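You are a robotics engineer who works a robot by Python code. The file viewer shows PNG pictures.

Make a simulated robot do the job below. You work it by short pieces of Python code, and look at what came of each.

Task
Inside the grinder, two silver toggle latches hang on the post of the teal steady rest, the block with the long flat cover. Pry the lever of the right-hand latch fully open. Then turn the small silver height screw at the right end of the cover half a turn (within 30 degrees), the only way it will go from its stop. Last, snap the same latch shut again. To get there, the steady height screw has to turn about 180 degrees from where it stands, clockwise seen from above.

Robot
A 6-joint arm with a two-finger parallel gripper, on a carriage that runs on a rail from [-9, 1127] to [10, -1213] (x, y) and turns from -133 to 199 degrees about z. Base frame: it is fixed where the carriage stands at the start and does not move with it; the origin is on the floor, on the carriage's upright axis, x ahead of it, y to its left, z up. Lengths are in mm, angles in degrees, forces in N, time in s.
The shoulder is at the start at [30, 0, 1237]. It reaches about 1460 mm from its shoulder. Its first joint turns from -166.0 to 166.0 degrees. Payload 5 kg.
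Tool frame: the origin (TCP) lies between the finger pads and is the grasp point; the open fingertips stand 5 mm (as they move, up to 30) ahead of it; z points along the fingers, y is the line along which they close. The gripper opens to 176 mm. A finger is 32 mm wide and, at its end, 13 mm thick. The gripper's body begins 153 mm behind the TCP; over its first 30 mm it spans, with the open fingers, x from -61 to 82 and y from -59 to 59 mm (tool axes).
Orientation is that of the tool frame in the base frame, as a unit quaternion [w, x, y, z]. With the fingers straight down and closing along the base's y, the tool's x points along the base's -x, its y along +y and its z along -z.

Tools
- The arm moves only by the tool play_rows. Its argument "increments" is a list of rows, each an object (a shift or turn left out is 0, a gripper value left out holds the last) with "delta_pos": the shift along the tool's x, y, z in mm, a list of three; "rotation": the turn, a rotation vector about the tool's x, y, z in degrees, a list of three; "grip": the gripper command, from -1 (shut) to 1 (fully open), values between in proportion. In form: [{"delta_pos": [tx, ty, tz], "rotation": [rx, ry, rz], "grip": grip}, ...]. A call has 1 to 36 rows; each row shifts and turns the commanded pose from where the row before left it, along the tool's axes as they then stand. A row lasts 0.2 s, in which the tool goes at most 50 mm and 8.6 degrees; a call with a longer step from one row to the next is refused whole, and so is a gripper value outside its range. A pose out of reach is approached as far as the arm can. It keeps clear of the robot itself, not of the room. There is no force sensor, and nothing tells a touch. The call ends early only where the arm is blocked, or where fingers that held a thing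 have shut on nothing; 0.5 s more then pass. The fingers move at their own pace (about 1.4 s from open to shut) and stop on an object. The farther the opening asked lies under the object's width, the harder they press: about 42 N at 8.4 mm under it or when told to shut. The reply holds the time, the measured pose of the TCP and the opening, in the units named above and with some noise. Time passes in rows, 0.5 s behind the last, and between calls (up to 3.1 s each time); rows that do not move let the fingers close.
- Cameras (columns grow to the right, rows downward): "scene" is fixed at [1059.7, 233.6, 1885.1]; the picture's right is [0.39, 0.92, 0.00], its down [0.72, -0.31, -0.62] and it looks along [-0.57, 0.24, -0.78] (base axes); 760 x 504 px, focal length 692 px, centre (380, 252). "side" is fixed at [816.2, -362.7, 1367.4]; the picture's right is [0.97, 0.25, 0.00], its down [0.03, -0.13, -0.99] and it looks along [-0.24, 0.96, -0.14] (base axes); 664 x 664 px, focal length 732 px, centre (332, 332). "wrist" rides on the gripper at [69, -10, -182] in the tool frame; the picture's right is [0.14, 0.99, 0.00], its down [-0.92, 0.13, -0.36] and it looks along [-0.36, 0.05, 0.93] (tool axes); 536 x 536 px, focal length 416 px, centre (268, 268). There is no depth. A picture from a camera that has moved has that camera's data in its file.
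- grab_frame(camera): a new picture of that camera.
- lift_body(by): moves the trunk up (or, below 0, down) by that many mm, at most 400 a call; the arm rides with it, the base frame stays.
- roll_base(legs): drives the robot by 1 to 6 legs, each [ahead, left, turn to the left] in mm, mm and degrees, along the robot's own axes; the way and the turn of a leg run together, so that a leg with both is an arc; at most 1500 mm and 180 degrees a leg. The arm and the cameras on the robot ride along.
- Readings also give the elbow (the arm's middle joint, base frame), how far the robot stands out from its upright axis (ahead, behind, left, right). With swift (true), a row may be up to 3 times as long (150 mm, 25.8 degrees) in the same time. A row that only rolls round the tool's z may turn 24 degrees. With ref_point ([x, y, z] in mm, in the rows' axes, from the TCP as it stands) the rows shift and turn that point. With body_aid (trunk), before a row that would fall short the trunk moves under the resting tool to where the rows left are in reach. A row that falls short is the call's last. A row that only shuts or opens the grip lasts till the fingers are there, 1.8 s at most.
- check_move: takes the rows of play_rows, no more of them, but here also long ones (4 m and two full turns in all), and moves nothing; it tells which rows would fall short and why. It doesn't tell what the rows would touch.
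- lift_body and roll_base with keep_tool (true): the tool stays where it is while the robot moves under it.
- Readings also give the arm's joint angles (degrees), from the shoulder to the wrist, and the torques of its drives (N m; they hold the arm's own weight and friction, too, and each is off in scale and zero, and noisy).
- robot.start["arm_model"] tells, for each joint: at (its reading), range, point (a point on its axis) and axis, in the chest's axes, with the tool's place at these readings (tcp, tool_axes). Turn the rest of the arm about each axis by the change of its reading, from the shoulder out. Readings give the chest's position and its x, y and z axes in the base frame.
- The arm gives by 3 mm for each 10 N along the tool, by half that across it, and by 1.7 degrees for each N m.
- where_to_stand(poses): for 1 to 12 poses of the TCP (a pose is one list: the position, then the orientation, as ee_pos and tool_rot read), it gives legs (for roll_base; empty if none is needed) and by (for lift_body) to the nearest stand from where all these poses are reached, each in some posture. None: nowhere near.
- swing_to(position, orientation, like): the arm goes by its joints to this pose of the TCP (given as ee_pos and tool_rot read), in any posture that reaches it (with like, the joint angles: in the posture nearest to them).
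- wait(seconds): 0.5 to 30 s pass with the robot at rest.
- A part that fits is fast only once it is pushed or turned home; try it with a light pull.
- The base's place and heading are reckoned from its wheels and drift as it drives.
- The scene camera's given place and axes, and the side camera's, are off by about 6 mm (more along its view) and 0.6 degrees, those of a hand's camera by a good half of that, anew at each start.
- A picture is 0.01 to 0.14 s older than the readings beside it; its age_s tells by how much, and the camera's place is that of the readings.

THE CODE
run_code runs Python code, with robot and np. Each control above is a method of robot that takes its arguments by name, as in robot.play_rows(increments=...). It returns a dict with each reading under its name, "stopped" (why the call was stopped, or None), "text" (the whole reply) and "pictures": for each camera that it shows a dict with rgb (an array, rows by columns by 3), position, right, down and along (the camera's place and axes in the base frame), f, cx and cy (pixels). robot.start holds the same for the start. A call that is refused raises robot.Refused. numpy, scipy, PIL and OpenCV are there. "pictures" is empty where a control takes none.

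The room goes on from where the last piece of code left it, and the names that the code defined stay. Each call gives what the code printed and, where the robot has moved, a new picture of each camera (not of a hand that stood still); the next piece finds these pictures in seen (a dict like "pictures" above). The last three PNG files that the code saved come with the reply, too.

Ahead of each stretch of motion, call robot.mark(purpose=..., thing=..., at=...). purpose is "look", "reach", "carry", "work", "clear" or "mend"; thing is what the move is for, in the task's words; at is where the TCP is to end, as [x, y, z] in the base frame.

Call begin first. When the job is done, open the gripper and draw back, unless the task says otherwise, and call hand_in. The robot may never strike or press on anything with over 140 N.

Request:
begin()

```text
The code runs in /workdir/runs/start0.
time_s: 0.0
ee_pos: [590.1, 487.1, 1509.3]
tool_rot: [0.0, 0.0, 1.0, 0.001]
grip_width: 175.7
joint angles: [-41.1, 20.6, 0.0, 73.4, 0.0, 86.1, 41.1]
joint torques: [1.79, -46.13, -1.31, -20.56, -0.02, -0.15, -0.19]
elbow: [234.9, 176.9, 1828.7]
trunk travel left (down, up): [-204.0, 146.0]
robot x, y, heading: [1.0, 2.9, 0.2]
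stands out: [651.0, 247.0, 1358.0, 1444.0]
chest position: [0.6, 0.6, 1236.7]
chest axes: [[1.0, 0.0, 0.0], [0.0, 1.0, 0.0], [0.0, 0.0, 1.0]]
at 0 s; pictures: scene, wrist, side
```

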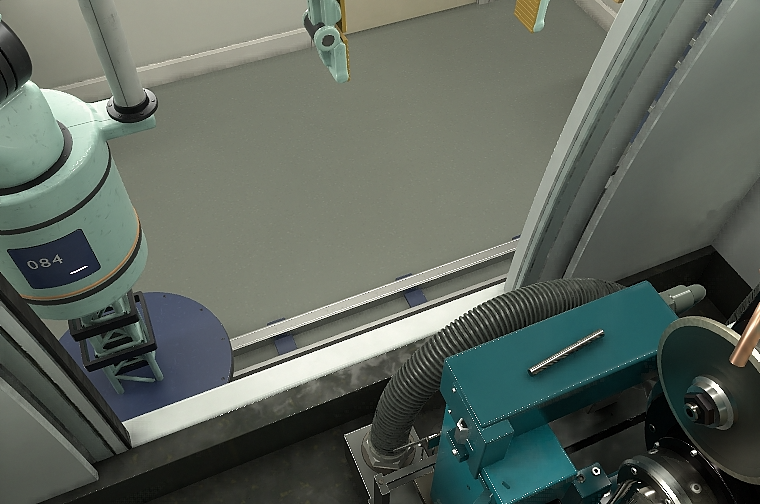

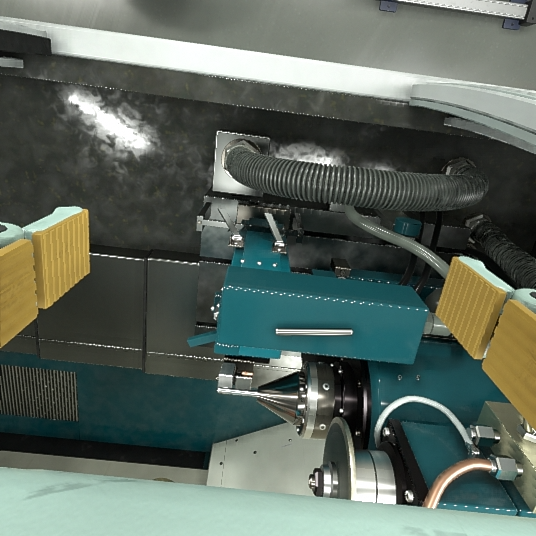

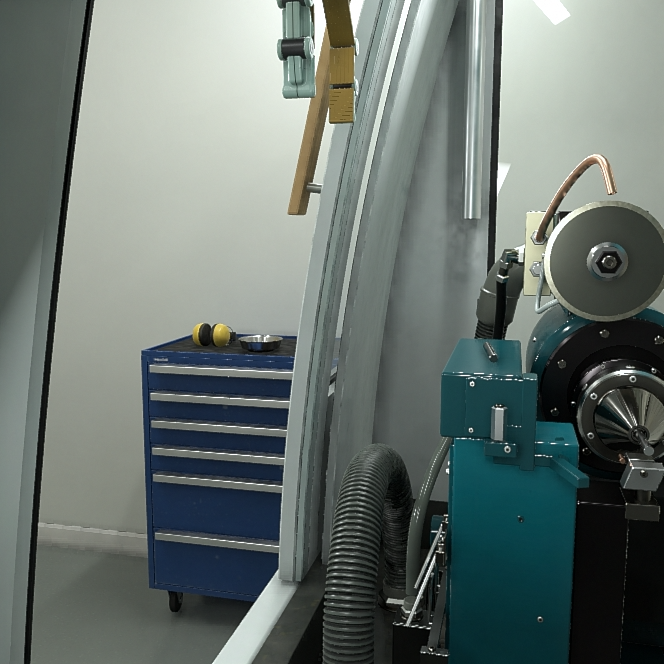

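```python
from PIL import Image
import json
S=robot.start
print({k:v for k,v in S.items() if k not in('pictures',)})
for c,p in S['pictures'].items():
    print(c,{k:v for k,v in p.items() if k!='rgb'})
def crop(p,box,sc,name):
    im=Image.fromarray(np.asarray(p['rgb']).astype(np.uint8)).crop(box)
    im=im.resize((int(im.width*sc),int(im.height*sc)),Image.BICUBIC); im.save(name)
P=S['pictures']
crop(P['wrist'],(170,170,340,400),5,'a.png')
crop(P['side'],(370,320,620,664),3.5,'b.png')
crop(P['scene'],(340,330,600,504),5,'c.png')
```

```text
{'stopped': None, 'text': 'time_s: 0.0\nee_pos: [590.1, 487.1, 1509.3]\ntool_rot: [0.0, 0.0, 1.0, 0.001]\ngrip_width: 175.7\njoint angles: [-41.1, 20.6, 0.0, 73.4, 0.0, 86.1, 41.1]\njoint torques: [1.79, -46.13, -1.31, -20.56, -0.02, -0.15, -0.19]\nelbow: [234.9, 176.9, 1828.7]\ntrunk travel left (down, up): [-204.0, 146.0]\nrobot x, y, heading: [1.0, 2.9, 0.2]\nstands out: [651.0, 247.0, 1358.0, 1444.0]\nchest position: [0.6, 0.6, 1236.7]\nchest axes: [[1.0, 0.0, 0.0], [0.0, 1.0, 0.0], [0.0, 0.0, 1.0]]', 'time_s': 0.0, 'ee_pos': [590.1, 487.1, 1509.3], 'tool_rot': [0.0, 0.0, 1.0, 0.001], 'grip_width': 175.7, 'joint angles': [-41.1, 20.6, 0.0, 73.4, 0.0, 86.1, 41.1], 'joint torques': [1.79, -46.13, -1.31, -20.56, -0.02, -0.15, -0.19], 'elbow': [234.9, 176.9, 1828.7], 'trunk travel left (down, up)': [-204.0, 146.0], 'robot x, y, heading': [1.0, 2.9, 0.2], 'stands out': [651.0, 247.0, 1358.0, 1444.0], 'chest position': [0.6, 0.6, 1236.7], 'chest axes': [[1.0, 0.0, 0.0], [0.0, 1.0, 0.0], [0.0, 0.0, 1.0]], 'arm_model': {'at': [-41.06, 20.56, 0.0, 73.37, 0.0, 86.07, 41.06], 'range': [[-164.0, 164.0], [-84.0, 118.0], [0.0, 0.0], [2.0, 147.0], [-164.0, 164.0], [-115.0, 115.0], [-172.0, 172.0]], 'point': [[30.0, 0.0, -178.0], [30.0, 0.0, 0.0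], [81.6, 45.0, 182.5], [233.8, 177.5, 592.4], [349.3, 278.2, 627.0], [589.9, 487.8, 605.1], [589.9, 487.8, 535.1]], 'axis': [[0.0, 0.0, -1.0], [-0.6569, 0.754, 0.0], [0.0, 0.0, 0.0], [-0.6569, 0.754, 0.0], [0.7522, 0.6554, -0.0685], [-0.6569, 0.754, 0.0], [0.0001, 0.0, -1.0]], 'slides': [False, False, False, False, False, False, False], 'tcp': [589.9, 487.8, 272.1], 'tool_axes': [[-1.0, 0.0, -0.0001], [0.0, 1.0, 0.0], [0.0001, 0.0, -1.0]]}}
scene {'position': array([1059.7,  233.6, 1885.1]), 'right': array([0.392, 0.92 , 0.   ]), 'down': array([ 0.7185, -0.3061, -0.6246]), 'along': array([-0.5746,  0.2448, -0.781 ]), 'f': 692.4, 'cx': 380.0, 'cy': 252.0, 'age_s': 0.073}
wrist {'position': array([ 521.9,  478.4, 1690.9]), 'right': array([-0.1378,  0.9905, -0.0012]), 'down': array([0.923 , 0.1288, 0.3626]), 'along': array([ 0.3592,  0.0488, -0.932 ]), 'f': 415.6, 'cx': 268.0, 'cy': 268.0, 'age_s': 0.05}
side {'position': array([ 816.2, -362.7, 1367.4]), 'right': array([0.9694, 0.2455, 0.    ]), 'down': array([ 0.0338, -0.1334, -0.9905]), 'along': array([-0.2432,  0.9602, -0.1376]), 'f': 732.4, 'cx': 332.0, 'cy': 332.0, 'age_s': 0.098}
at 0 s; pictures: a.png, b.png, c.png
```

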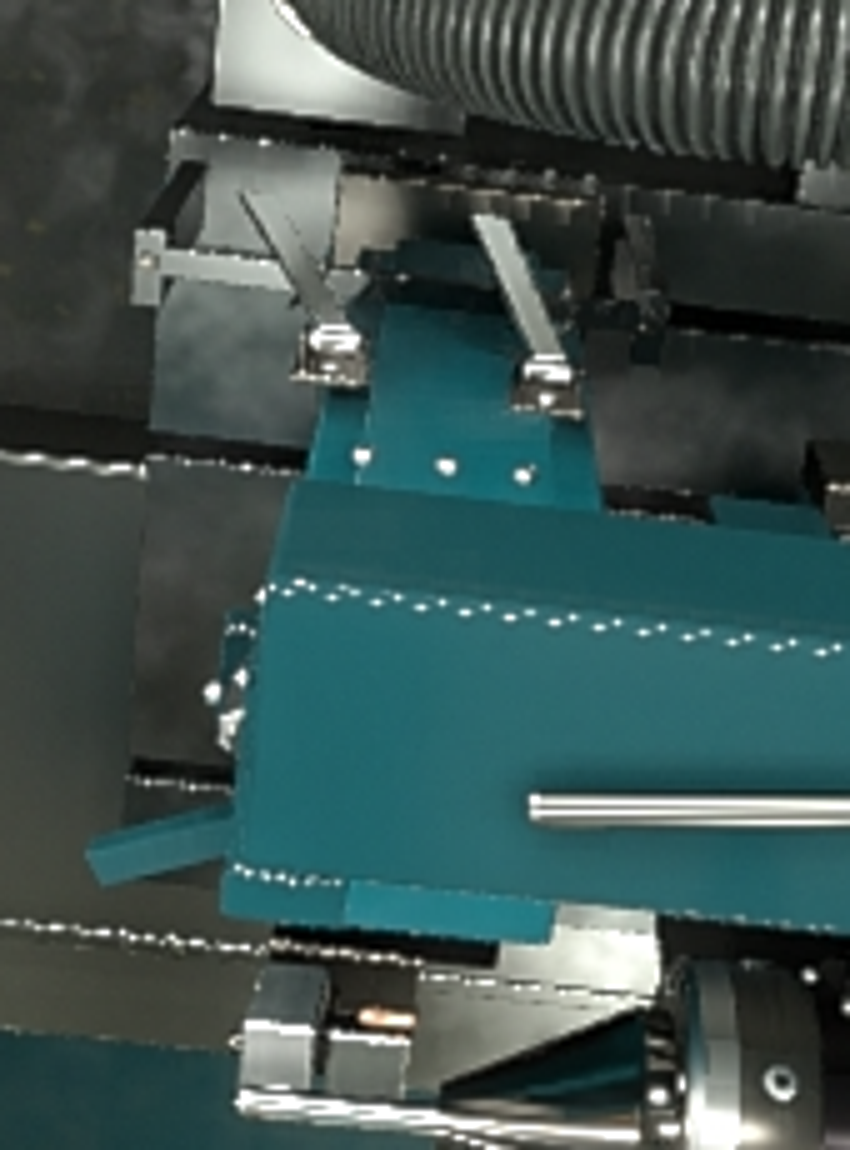

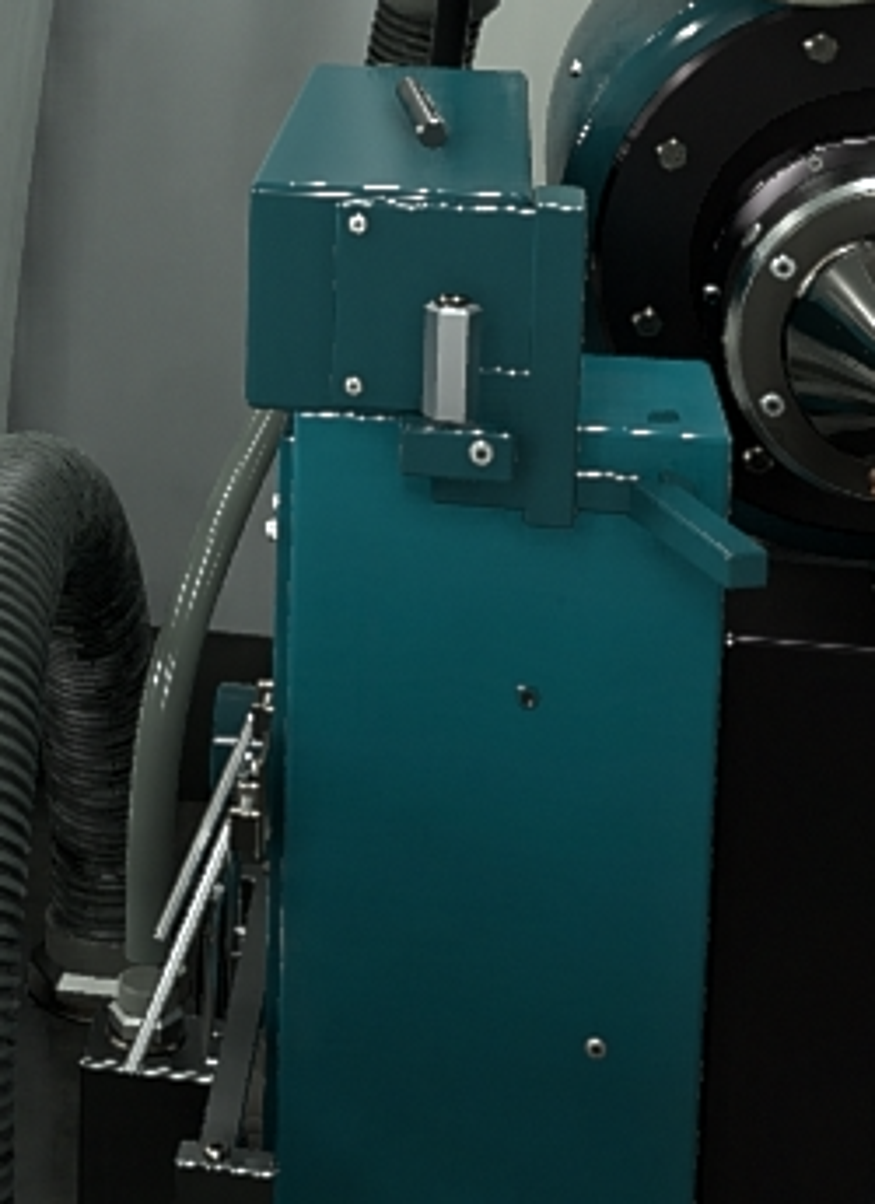

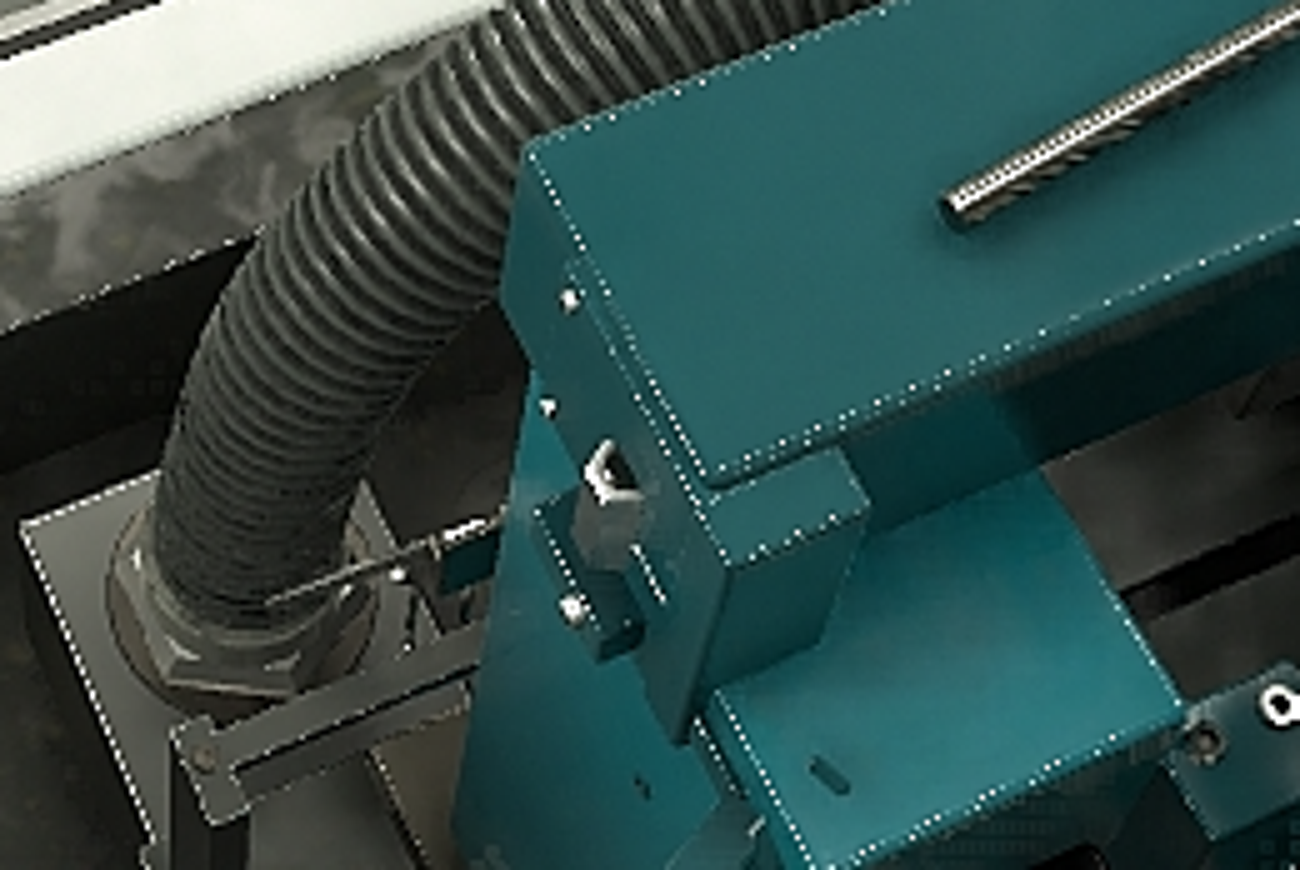

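```python
def ray(p,u,v):
    d=np.array(p['along'])+np.array(p['right'])*(u-p['cx'])/p['f']+np.array(p['down'])*(v-p['cy'])/p['f']
    return np.array(p['position'],float),d/np.linalg.norm(d)
def tri(*obs):
    A=np.zeros((3,3));b=np.zeros(3);R=[]
    for p,u,v in obs:
        o,d=ray(p,u,v);M=np.eye(3)-np.outer(d,d);A+=M;b+=M@o;R.append((o,M))
    x=np.linalg.solve(A,b)
    return np.round(x,1),[round(float(np.linalg.norm(M@(x-o))),1) for o,M in R]
def proj(p,X):
    d=np.array(X,float)-np.array(p['position']);z=d@np.array(p['along'])
    return np.array([p['cx']+p['f']*(d@np.array(p['right']))/z,p['cy']+p['f']*(d@np.array(p['down']))/z])
W=lambda x,y:(P['wrist'],170+x/5,170+y/5)
D=lambda x,y:(P['side'],370+x/3.5,320+y/3.5)
C=lambda x,y:(P['scene'],340+x/5,330+y/5)
print('cover front right top',tri(W(262,590),D(252,190),C(530,150)))
print('cover back right top',tri(D(530,195),C(712,480)))
print('rod end',tri(W(533,808),D(432,130),C(952,210)))
print('screw top',tri(W(232,725),D(452,300),C(612,470)))
print('small screw',tri(W(212,690),D(481,453),C(572,608)))
print('lever R tip',tri(W(250,190),D(132,1068)))
print('lever R tip',tri(W(250,190),D(132,1068),C(268,603)))
print('lever R tip?',tri(W(250,190),C(268,603)))
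print('lever L tip',tri(W(487,215),D(160,938)))
print('lever R top',tri(W(335,335),D(235,810)))
print('lever L top',tri(W(547,365),D(252,715)))
print('bar screw',tri(W(148,262),D(213,1152),C(203,757)))
crop(P['wrist'],(205,195,305,275),10,'a.png')
crop(P['side'],(385,500,475,664),8,'b.png')
crop(P['scene'],(380,410,460,490),12,'c.png')
```

```text
cover front right top (array([ 737.6,  450.6, 1210.9]), [3.7, 3.5, 4.0])
cover back right top (array([ 821.2,  451.5, 1210.8]), [2.9, 2.9])
rod end (array([ 789.3,  526.5, 1218.1]), [0.9, 2.6, 3.1])
screw top (array([ 798.7,  443.7, 1177.6]), [0.4, 2.8, 2.9])
small screw (array([ 809.6,  433.3, 1133.3]), [2.2, 3.1, 4.2])
lever R tip (array([709.5, 412.5, 923.6]), [1.0, 1.0])
lever R tip (array([706.3, 410. , 927.5]), [4.4, 3.7, 6.4])
lever R tip? (array([705.3, 410.2, 937.8]), [4.2, 4.2])
lever L tip (array([706.6, 501.9, 923.6]), [1.1, 1.1])
lever R top (array([737.6, 453. , 997.3]), [1.7, 1.7])
lever L top (array([ 736.4,  527.2, 1000.5]), [2.5, 2.5])
bar screw (array([738.5, 374.7, 924.4]), [5.2, 3.1, 5.6])
at 0 s; pictures: a.png, b.png, c.png
```

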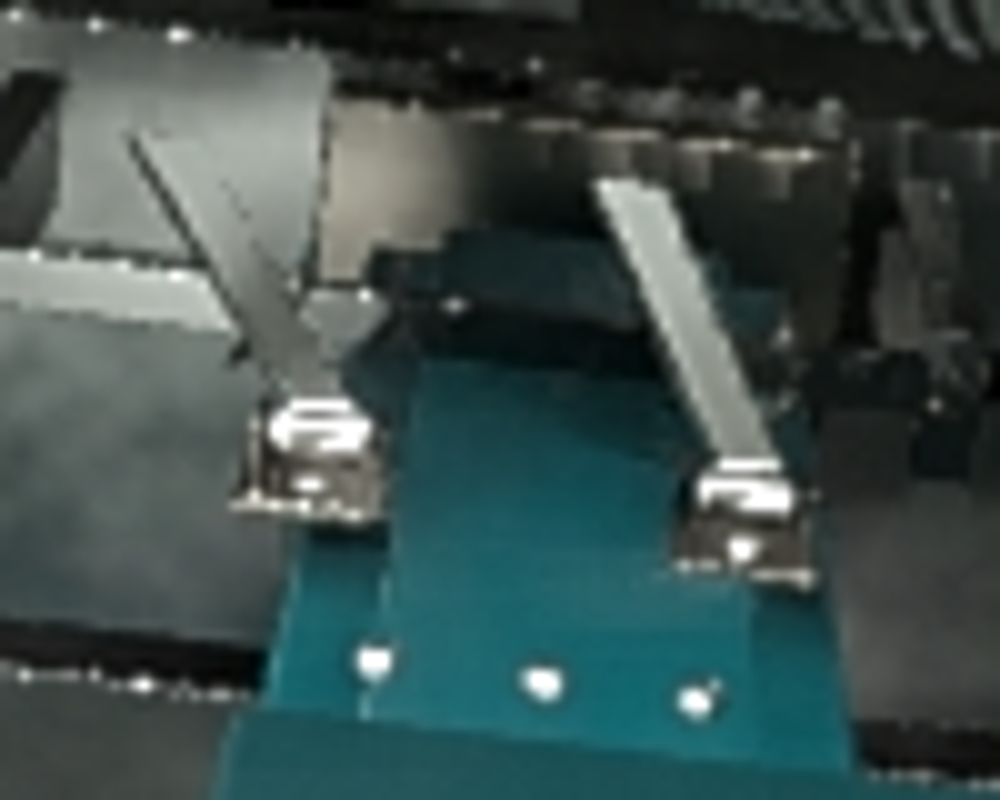

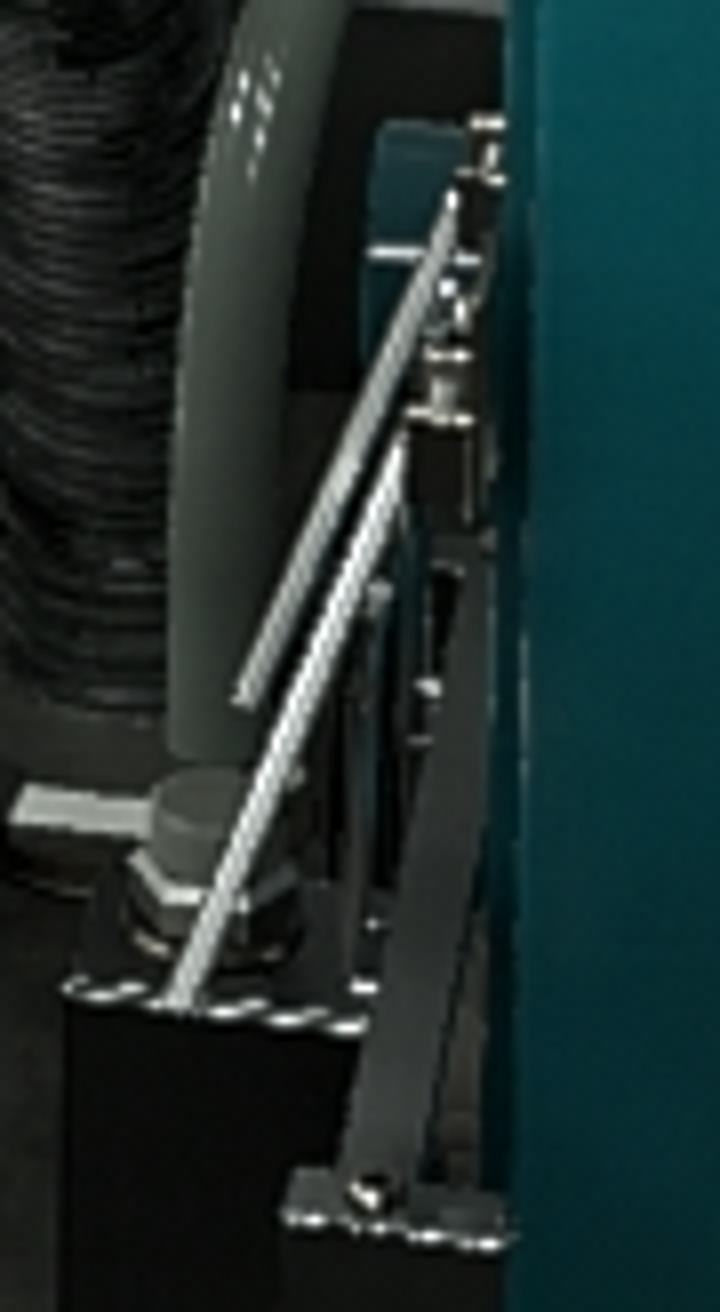

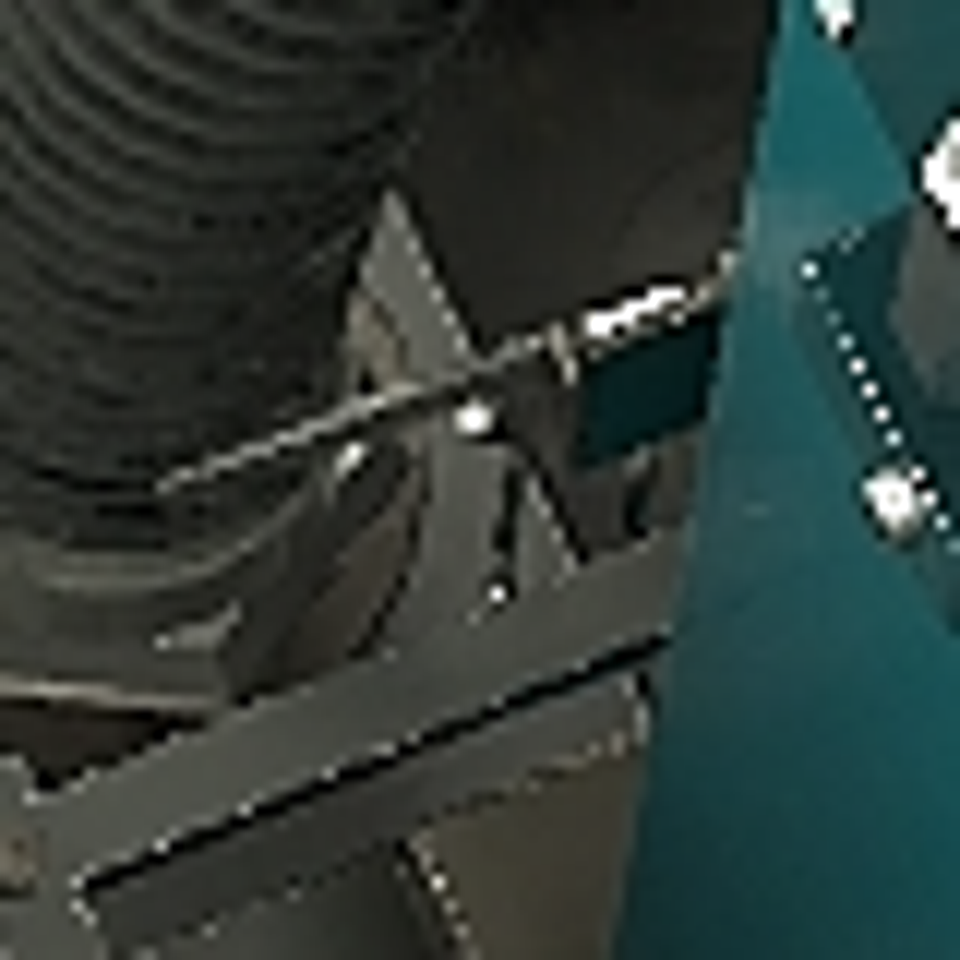

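```python
def avg(cam,n=6):
    fr=[robot.grab_frame(camera=cam)['pictures'][cam] for _ in range(n)]
    p=dict(fr[-1]); p['rgb']=np.mean([np.asarray(f['rgb'],float) for f in fr],0)
    for k in('position','right','down','along'): p[k]=np.mean([f[k] for f in fr],0)
    return p
P={c:avg(c) for c in('wrist','side','scene')}
P0=P
crop(P['wrist'],(0,0,536,536),2.5,'a.png')
crop(P['side'],(0,0,664,664),2,'b.png')
crop(P['scene'],(0,0,760,504),2,'c.png')
print(robot.grab_frame(camera='wrist')['text'])
```

```text
taken
at 0 s; pictures: a.png, b.png, c.png
```

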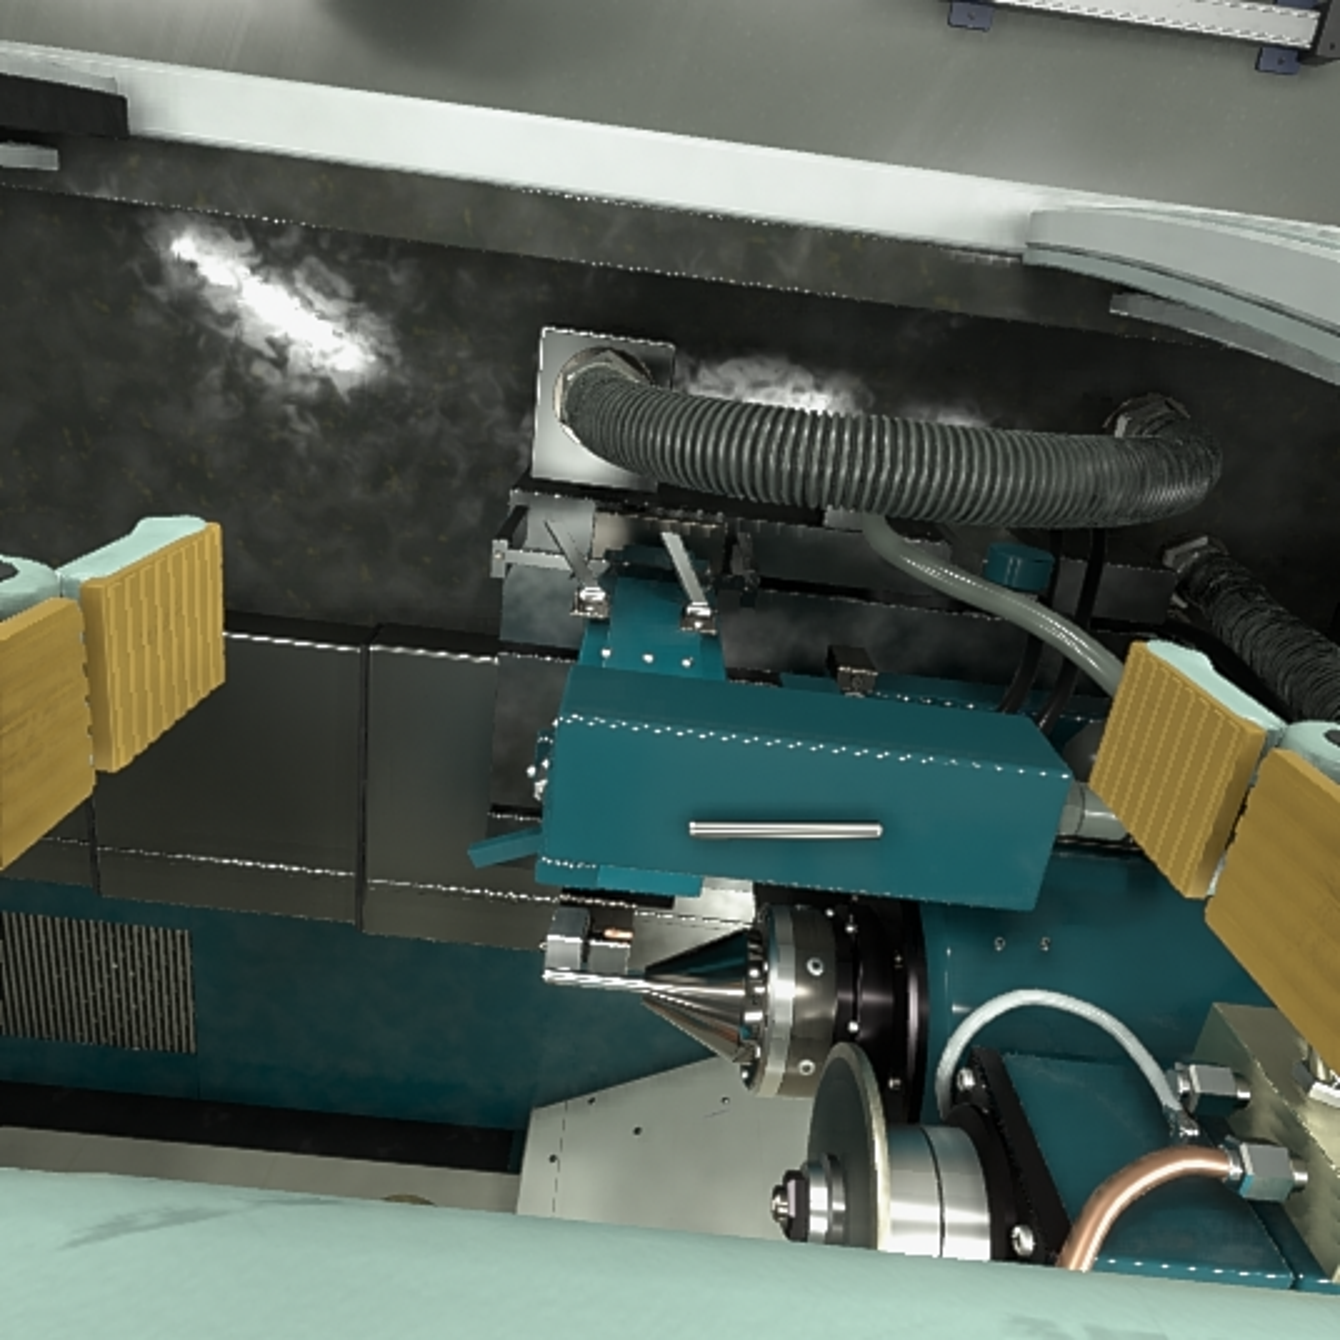

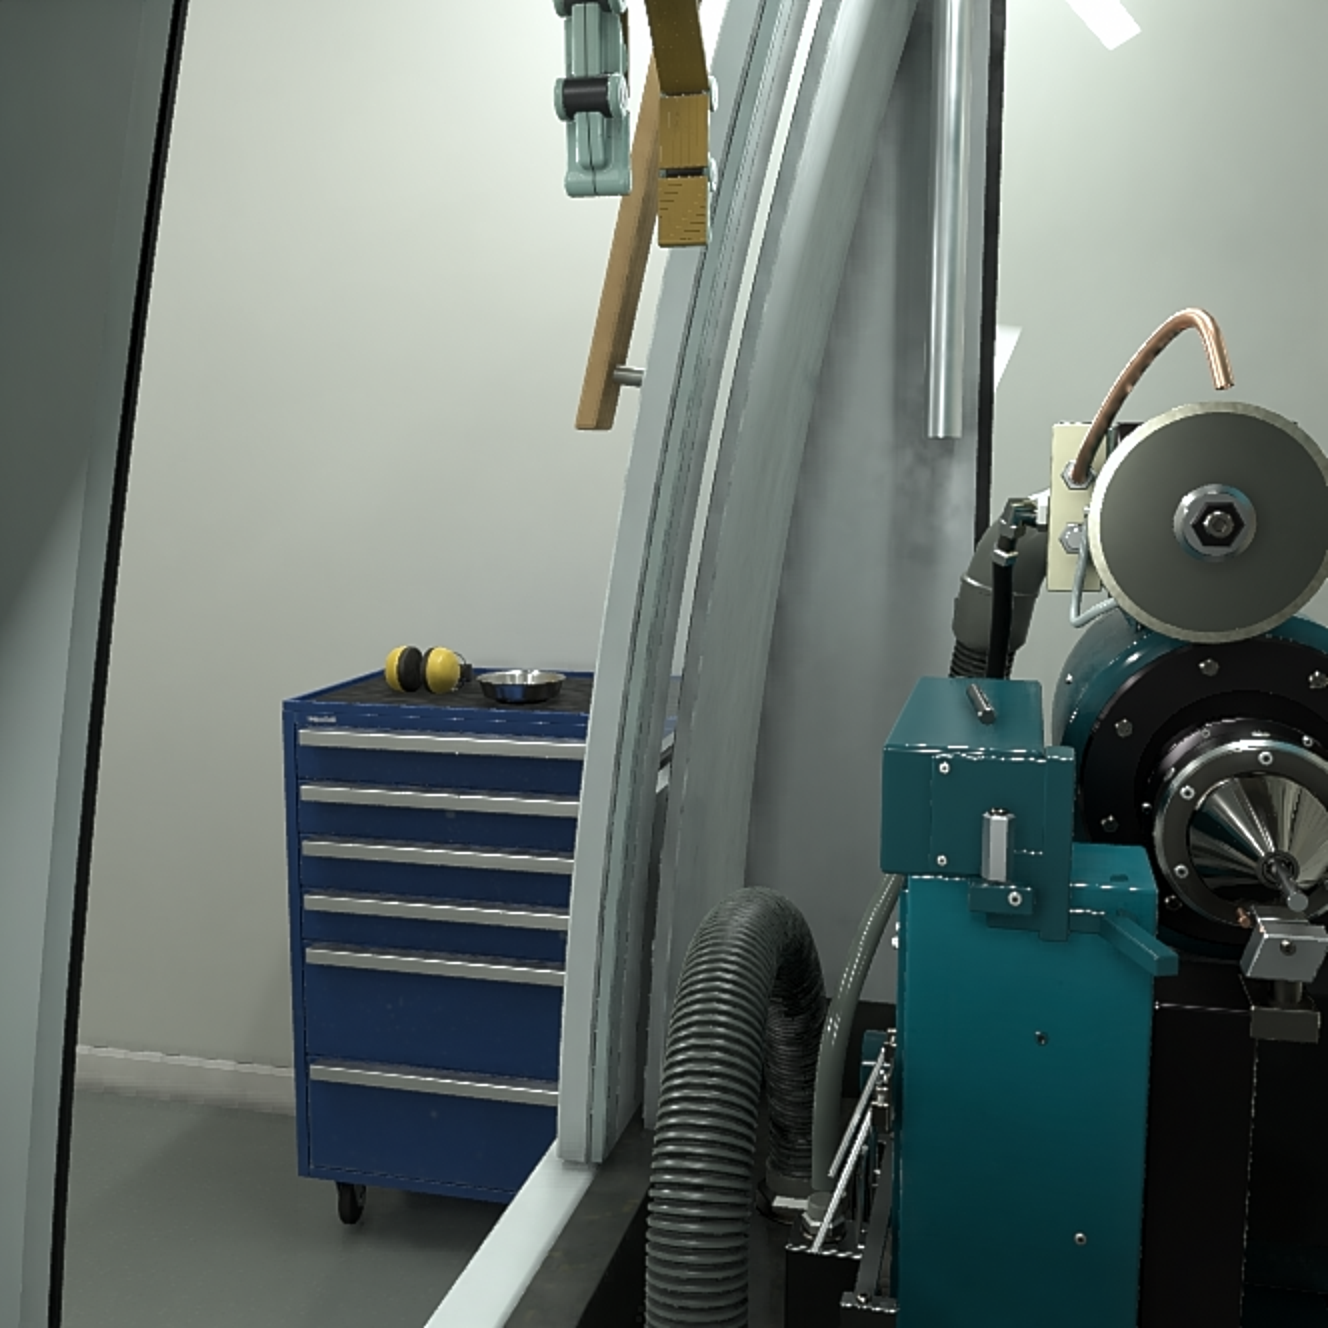

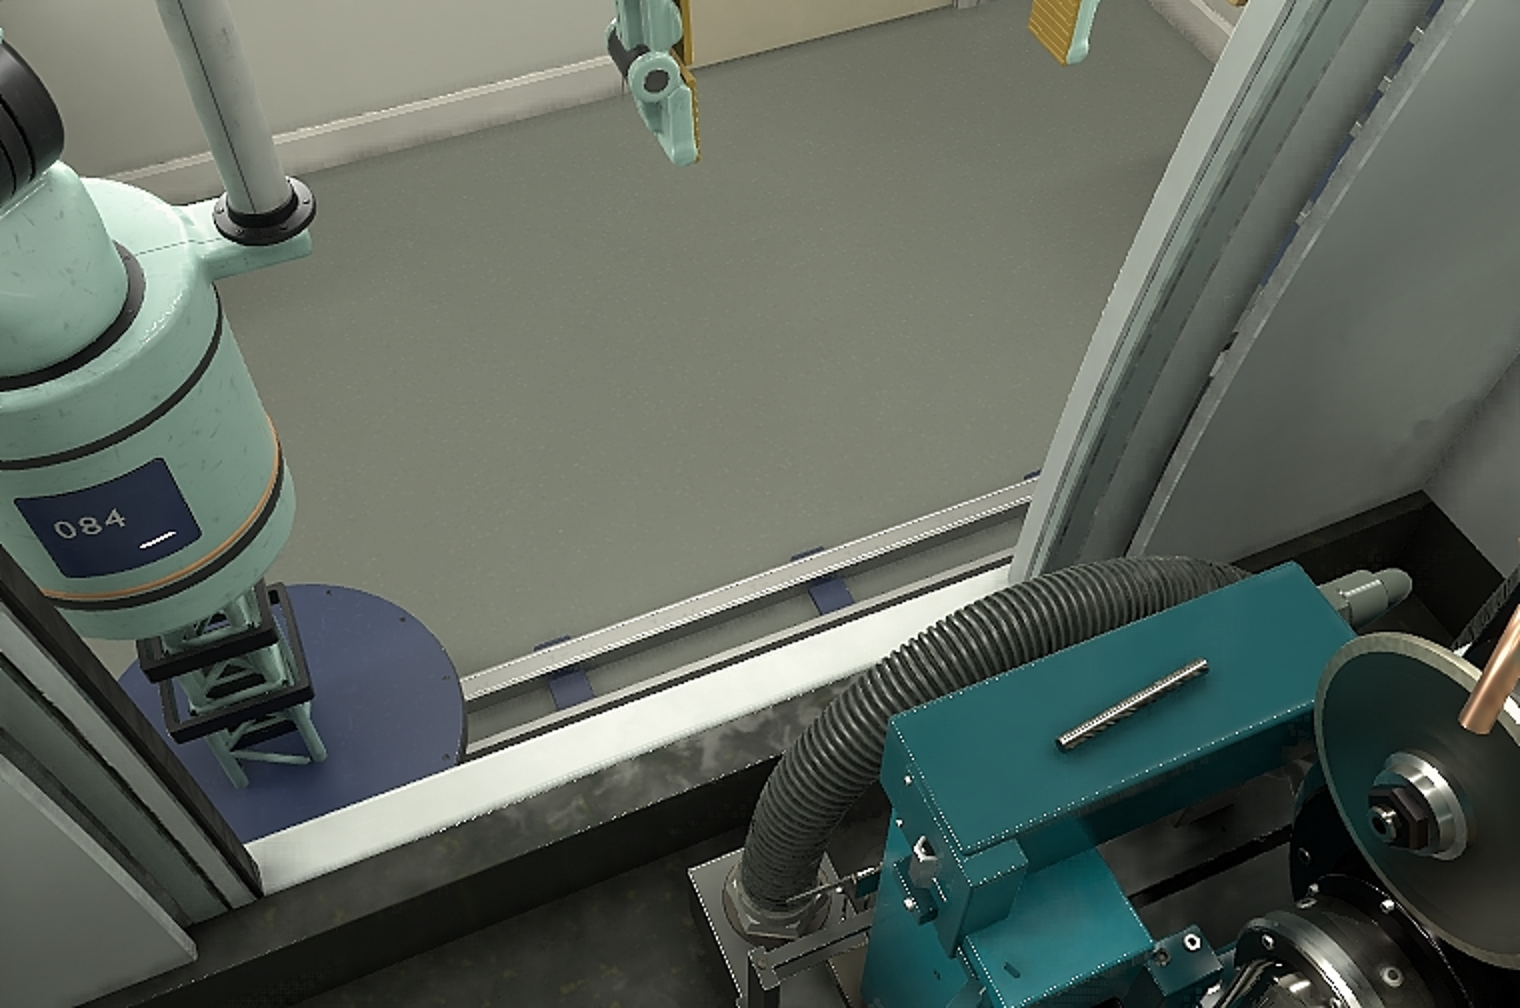

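```python
from scipy.optimize import least_squares
from scipy.spatial.transform import Rotation as Rot
W2=lambda x,y:(P0['wrist'],x/2.5,y/2.5)
D2=lambda x,y:(P0['side'],x/2,y/2)
C2=lambda x,y:(P0['scene'],x/2,y/2)
print('plate corner',tri(W2(543,329),C2(689,869)))
print('door bottom L',tri(W2(1030,215),D2(560,1160),C2(1010,583)))
print('door bottom R',tri(W2(129,138),C2(264,895)))
print('rod far',tri(W2(880,830),D2(972,688),C2(1207,663)))
print('cover far front',tri(W2(1070,773),D2(922,678),C2(1291,562)))
print('cover far back',tri(W2(1032,908),D2(1040,682)))
print('wheel hub',tri(W2(775,1205),D2(1219,523),C2(1381,822)))
print('teal handle end',tri(W2(471,857),D2(1165,957)))
print('finger L tip', tri(W2(1135,643),D2(660,245),C2(1030,27)), tri(W2(1090,785),D2(707,245),C2(1062,62)))
# hose centre line: wrist and scene
wl=[(600,392),(620,410),(660,430),(720,447),(790,458),(860,466),(950,475),(1050,481),(1130,478),(1180,460)]
cl=[(780,885),(790,830),(815,775),(860,722),(920,672),(990,630),(1060,600),(1140,588)]
dl=[(697,1328),(697,1230),(705,1120),(718,1020),(738,950),(760,920)]
from scipy.interpolate import interp1d
def dens(l,n=300):
    l=np.array(l,float);t=np.linspace(0,1,len(l));return interp1d(t,l,axis=0,kind='quadratic')(np.linspace(0,1,n))
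for w in wl:
    best=min((tri(W2(*w),C2(*c)) for c in dens(cl)),key=lambda r:r[1][0])
    print(w,best,proj(P0['side'],best[0])*2)
```

```text
plate corner (array([584.2, 374.7, 771.8]), [3.8, 3.8])
door bottom L (array([440.2, 760.7, 779.6]), [4.7, 3.7, 7.1])
door bottom R (array([485. ,  46.4, 801. ]), [7.7, 7.7])
rod far (array([ 776.8,  625.7, 1218.7]), [2.4, 2.3, 3.9])
cover far front (array([ 735.2,  717.9, 1210.9]), [2.1, 3.9, 4.9])
cover far back (array([ 821.2,  719.9, 1207.7]), [1.7, 1.7])
wheel hub (array([ 921.2,  584. , 1330. ]), [1.7, 2.3, 2.4])
teal handle end (array([ 887.8,  400.3, 1115.8]), [0.3, 0.3])
finger L tip (array([ 574. ,  577.4, 1509. ]), [4.3, 4.4, 6.8]) (array([ 604.4,  577.5, 1508.3]), [3.9, 5.0, 7.0])
(600, 392) (array([629.7, 433.4, 783. ]), [1.4, 1.4]) [ 688.1056671 1431.3702112]
(620, 410) (array([624.1, 454.7, 915.6]), [0.1, 0.1]) [ 687.68247219 1208.08173719]
(660, 430) (array([624.4, 485.2, 984.9]), [0.2, 0.2]) [ 699.64619399 1079.77716836]
(720, 447) (array([ 623.6,  523.6, 1025.3]), [0.2, 0.2]) [711.86907264 995.89992674]
(790, 458) (array([ 621.1,  566. , 1046.3]), [0.1, 0.1]) [721.89358893 943.39402573]
(860, 466) (array([ 618.7,  608. , 1054.8]), [0.2, 0.2]) [731.07613574 912.34939132]
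(950, 475) (array([ 616.6,  663.9, 1054.1]), [0.1, 0.1]) [743.58698558 890.54454779]
(1050, 481) (array([ 615.6,  736.1, 1026.2]), [0.4, 0.4]) [759.83770534 898.96617867]
(1130, 478) (array([ 604.4,  771.8, 1007. ]), [21.9, 21.9]) [754.07079923 908.2159096 ]
(1180, 460) (array([590.2, 798.1, 985.3]), [33.5, 33.5]) [742.97505714 922.86412155]
at 0 s; pictures: none, as the robot has not moved
```

```python
AM=S['arm_model']
def unit(v): v=np.array(v,float); return v/np.linalg.norm(v)
def q2R(q): return Rot.from_quat([q[1],q[2],q[3],q[0]]).as_matrix()
def R2q(R): q=Rot.from_matrix(R).as_quat(); return [float(q[3]),float(q[0]),float(q[1]),float(q[2])]
def fk(q,chest):
    R=np.eye(3);t=np.zeros(3);pts=[]
    for i in range(7):
        p=np.array(AM['point'][i]);a=np.array(AM['axis'][i]);pts.append((R@p+t+chest,R@a))
        if i==2: continue
        Ri=Rot.from_rotvec(unit(a)*np.radians(q[i]-AM['at'][i])).as_matrix()
        t=R@(p-Ri@p)+t;R=R@Ri
    return R@np.array(AM['tcp'])+t+chest,R@np.array(AM['tool_axes']).T,pts
def ik(p,R,chest,q0):
    idx=[0,1,3,4,5,6]
    def f(x):
        q=np.zeros(7);q[idx]=x;pp,RR,_=fk(q,chest)
        return np.r_[pp-p,300*Rot.from_matrix(RR@R.T).as_rotvec()]
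    r=least_squares(f,np.array(q0,float)[idx]);q=np.zeros(7);q[idx]=r.x
    return q,np.linalg.norm(r.fun)
def frame(z,x):
    z=unit(z);x=np.array(x,float);x=unit(x-z*(x@z));return np.c_[x,np.cross(z,x),z]
def onplane(o_,ax,val):
    o,d=ray(*o_);return np.round(o+d*(val-o[ax])/d[ax],1)
for uv in[(186,0),(150,300),(112,660),(82,1000),(60,1328)]: print('door R',onplane(D2(*uv),1,46))
for uv in[(0,545),(130,715),(245,845),(264,895)]: print('door R scene',onplane(C2(*uv),1,46))
np.set_printoptions(precision=2,suppress=True)
from scipy.spatial.transform import Slerp
R0=q2R(S['tool_rot']);p0=np.array(S['ee_pos'])
up=np.array([.37,0,.93])
for cy,cz in[(350,1237),(450,1237),(450,1340),(550,1237)]:
    ch=np.array([-3,cy,cz]);print('chest',ch)
    q,_=ik(p0,R0,ch,S['joint angles']);print(' start',q)
    a=np.radians(15);Rg=frame(np.cos(a)*np.array([0,1,0])-np.sin(a)*up,up);pg=np.array([722,415,958.])
    sl=Slerp([0,1],Rot.from_matrix([R0,Rg]))
    for s in np.linspace(0,1,9)[1:]:
        q,e=ik(p0+(pg-p0)*s,sl(s).as_matrix(),ch,q)
    print(' grasp',q,fk(q,ch)[2][3][0],fk(q,ch)[2][5][0]);qg=q
    H=np.array([737,453,997.])
    for th in(45,90,120):
        Q=Rot.from_rotvec([0,np.radians(th),0]).as_matrix();q,e=ik(H+Q@(pg-H),Q@Rg,ch,q);print('  open',th,q,fk(q,ch)[2][3][0],round(e,1))
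    for yaw in(-30,0,30):
        Q=Rot.from_rotvec([0,0,np.radians(yaw)]).as_matrix();Rs=Q@frame([0,np.cos(a),-np.sin(a)],[0,0,1])
        q,e=ik(np.array([799,443,1163])-Rs[:,2]*28,Rs,ch,qg);print('  screw',yaw,q,fk(q,ch)[2][3][0],fk(q,ch)[2][5][0],round(e,1))
crop(P0['wrist'],(195,280,255,360),12,'a.png')
crop(P0['side'],(470,390,550,480),12,'b.png')
crop(P0['scene'],(435,395,505,485),12,'c.png')
```

```text
door R [ 566.4   46.  1502.7]
door R [ 549.6   46.  1416.3]
door R [ 529.7   46.  1303.9]
door R [ 511.4   46.  1188.2]
door R [ 495.    46.  1067.2]
door R scene [ 524.1   46.  1327.9]
door R scene [ 512.    46.  1139.3]
door R scene [469.4  46.  869.8]
door R scene [498.3  46.  835.7]
chest [  -3  350 1237]
 start [-13.62   5.62   0.    94.32   0.12  80.05  13.6 ]
 grasp [ 19.45  64.11   0.   100.68  62.35  82.87  36.24] [ 596.55  148.85 1480.18] [ 753.87   93.36 1038.12]
  open 45 [18.87 66.81  0.   96.42 56.98 93.27 81.49] [ 608.75  151.15 1451.48] 0.0
  open 90 [ 18.87  69.6    0.    94.88  59.39 103.7  124.4 ] [ 617.96  148.03 1421.26] 0.0
  open 120 [ 19.2   70.72   0.    95.91  64.53 107.83 153.03] [ 620.08  143.47 1409.  ] 0.0
  screw -30 [ 19.28  41.15   0.   122.99  96.15  72.66  16.33] [ 462.42  197.67 1696.54] [ 624.64  141.01 1256.4 ] 0.0
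  screw 0 [18.33 49.17  0.   98.08 66.67 86.94 30.95] [ 521.51  186.15 1627.63] [ 799.     94.29 1256.4 ] 0.0
  screw 30 [ 12.46  59.49   0.    71.06  48.96 109.1   36.39] [ 595.79  224.34 1527.98] [ 973.35  141.01 1256.4 ] 0.0
chest [  -3  450 1237]
 start [-3.7   4.29  0.   95.93  0.12 79.78  3.68]
 grasp [26.14 65.43  0.   94.97 55.71 86.84 38.97] [ 574.16  181.48 1466.12] [ 753.88   93.36 1038.12]
  open 45 [25.41 68.19  0.   90.68 51.01 97.55 83.77] [ 586.85  184.09 1436.6 ] 0.0
  open 90 [ 25.4   70.92   0.    89.12  53.9  107.8  127.11] [ 594.82  180.34 1406.83] 0.0
  open 120 [ 25.82  71.94   0.    90.16  59.27 111.54 156.37] [ 595.48  174.92 1395.57] 0.0
  screw -30 [ 27.34  42.62   0.   117.83  87.37  75.    20.25] [ 447.09  232.75 1684.55] [ 624.64  141.01 1256.4 ] 0.0
  screw 0 [24.74 51.26  0.   92.37 61.37 91.8  32.61] [ 512.72  226.15 1608.41] [ 799.     94.29 1256.4 ] 0.0
  screw 30 [ 18.09  61.76   0.    65.42  45.22 114.6   35.83] [ 591.22  265.73 1504.73] [ 973.35  141.01 1256.4 ] 0.0
chest [  -3  450 1340]
 start [ -3.7    6.01   0.   106.57   0.13  67.42   3.65]
 grasp [26.14 73.83  0.   90.13 55.93 84.84 36.03] [ 598.32  169.63 1477.71] [ 753.87   93.36 1038.12]
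  open 45 [25.41 76.57  0.   85.3  50.74 95.65 81.42] [ 607.15  174.45 1447.13] 0.0
  open 90 [ 25.4   79.42   0.    83.04  53.3  106.36 125.07] [ 611.26  172.53 1415.02] 0.0
  open 120 [ 25.82  80.54   0.    83.74  58.56 110.41 154.38] [ 610.43  167.69 1402.37] 0.0
  screw -30 [ 27.34  51.53   0.   117.18  89.6   74.78  11.69] [ 503.63  203.51 1708.84] [ 624.64  141.01 1256.4 ] 0.0
  screw 0 [24.74 58.41  0.   91.75 61.35 88.66 26.88] [ 550.92  208.54 1641.96] [ 799.     94.29 1256.4 ] 0.0
  screw 30 [ 18.09  67.97   0.    64.67  43.62 110.7   31.69] [ 615.45  257.82 1541.91] [ 973.35  141.01 1256.4 ] 0.0
chest [  -3  550 1237]
 start [ 6.44  4.5   0.   95.68  0.12 79.84 -6.47]
 grasp [32.14 67.46  0.   87.31 50.13 92.05 42.08] [ 549.62  221.63 1444.42] [ 753.88   93.36 1038.12]
  open 45 [ 31.3   70.29   0.    82.91  46.09 103.09  86.46] [ 562.47  224.36 1413.68] 0.0
  open 90 [ 31.3   72.97   0.    81.3   49.62 113.17 130.43] [ 568.94  220.47 1384.27] 0.0
  open 120 [ 31.78  73.87   0.    82.38  55.38 116.48 160.51] [ 568.09  214.77 1374.2 ] 0.0
  screw -30 [ 34.39  44.77   0.   110.9   79.77  78.15  24.81] [ 430.88  273.55 1666.45] [ 624.64  141.01 1256.4 ] 0.0
  screw 0 [30.56 54.16  0.   84.67 57.01 97.38 34.86] [ 503.16  268.87 1580.83] [ 799.     94.29 1256.4 ] 0.0
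  screw 30 [ 23.38  65.23   0.    56.89  42.39 121.26  36.24] [ 585.69  308.5  1468.34] [ 973.35  141.01 1256.4 ] 0.0
at 0 s; pictures: a.png, b.png, c.png
```

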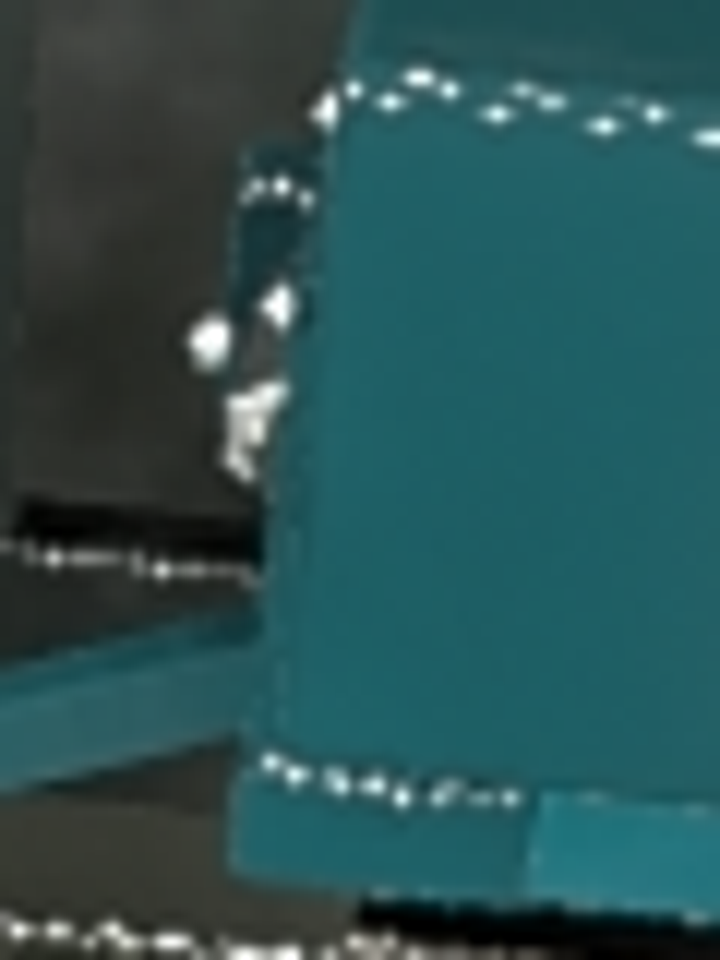

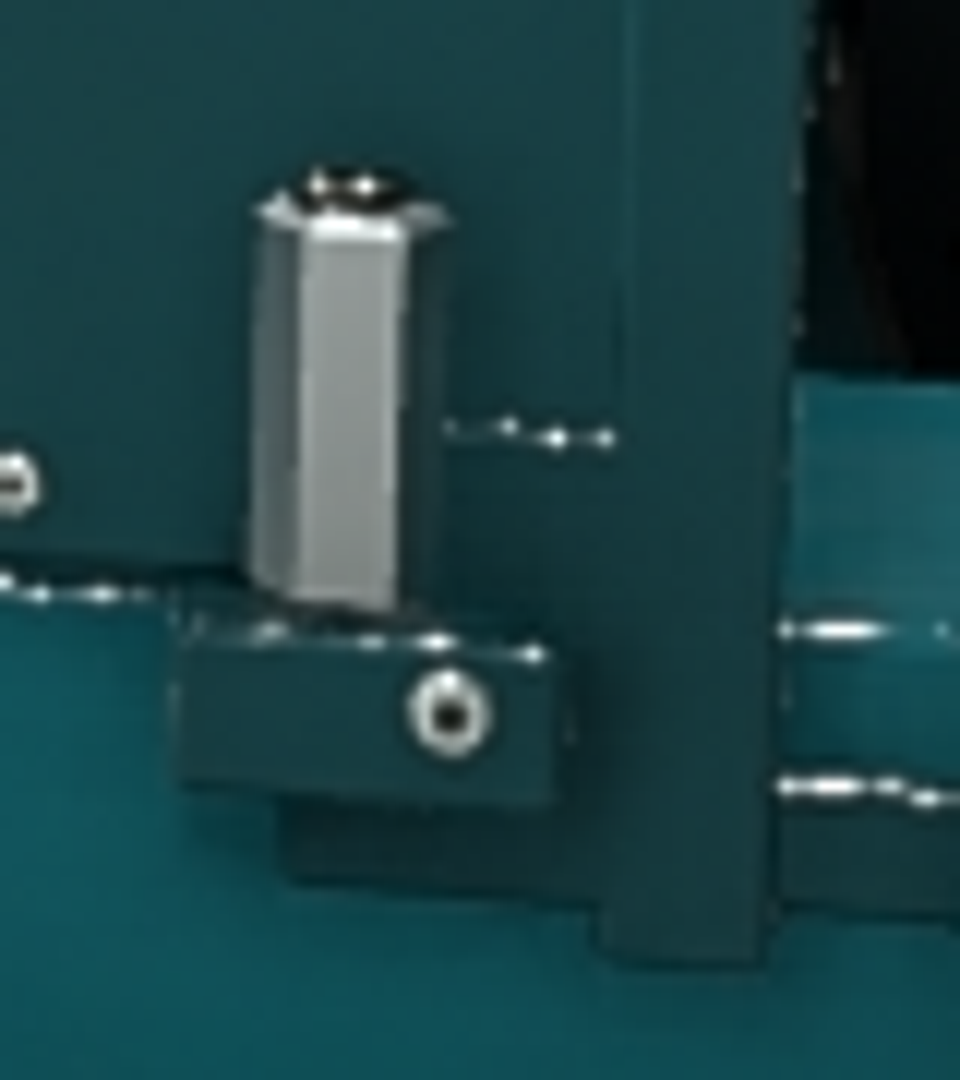

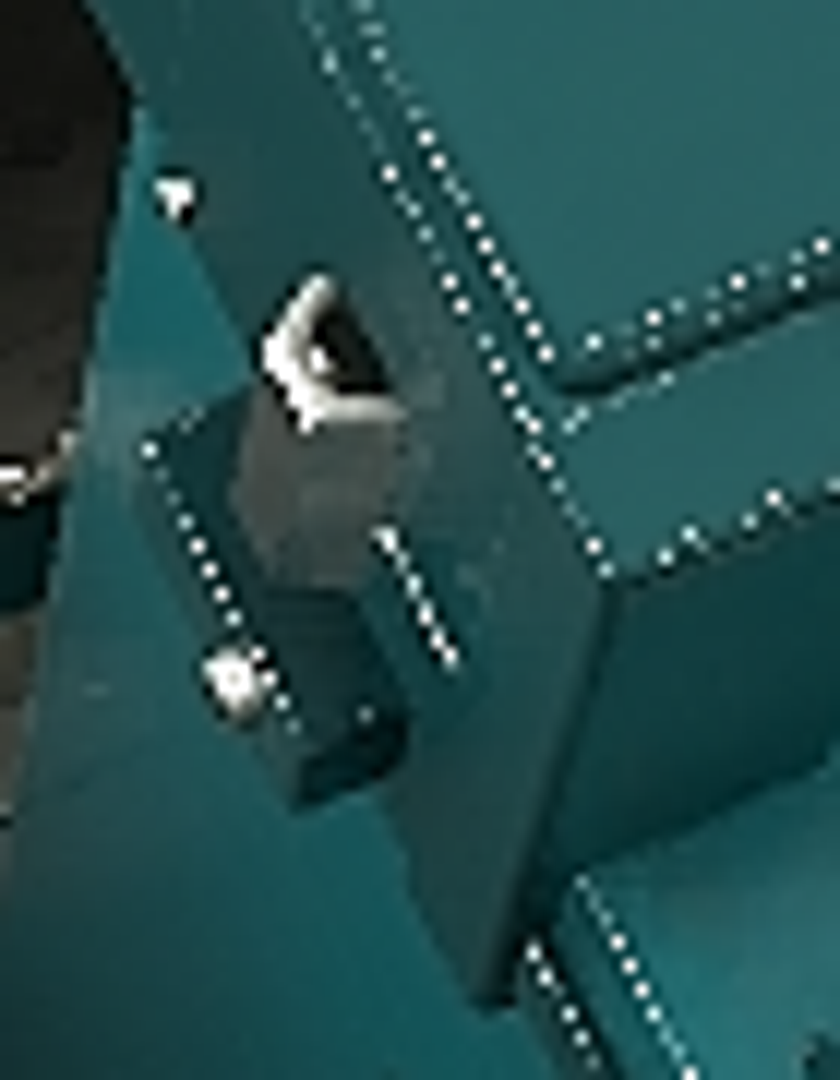

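```python
LAST={'r':S}
def show(r):
    LAST['r']=r
    print({k:r[k] for k in('stopped','time_s','ee_pos','tool_rot','grip_width','joint angles','joint torques','elbow') if k in r})
robot.mark(purpose='reach',thing='lever of the right-hand latch',at=[722,415,958])
r=robot.roll_base(legs=[[0,500,0]],keep_tool=True)
print(r['text']);LAST['r']=r
```

```text
time_s: 1.4
ee_pos: [589.8, 486.8, 1508.9]
tool_rot: [0.0, 0.0, 1.0, 0.001]
grip_width: 175.7
joint angles: [-39.2, 18.6, 0.0, 76.3, 0.0, 85.0, 39.2]
joint torques: [2.44, -44.0, -0.49, -21.13, -0.23, 0.01, -0.3]
elbow: [223.6, 188.5, 1839.2]
trunk travel left (down, up): [-204.0, 146.0]
robot x, y, heading: [-1.9, 31.5, 0.1]
stands out: [651.0, 247.0, 1328.0, 1474.0]
chest position: [0.1, 28.7, 1237.5]
chest axes: [[1.0, -0.0001, 0.0], [0.0001, 1.0, -0.0001], [0.0, 0.0001, 1.0]]
cut short: leg 1
at 1 s; pictures: scene, wrist, side
```

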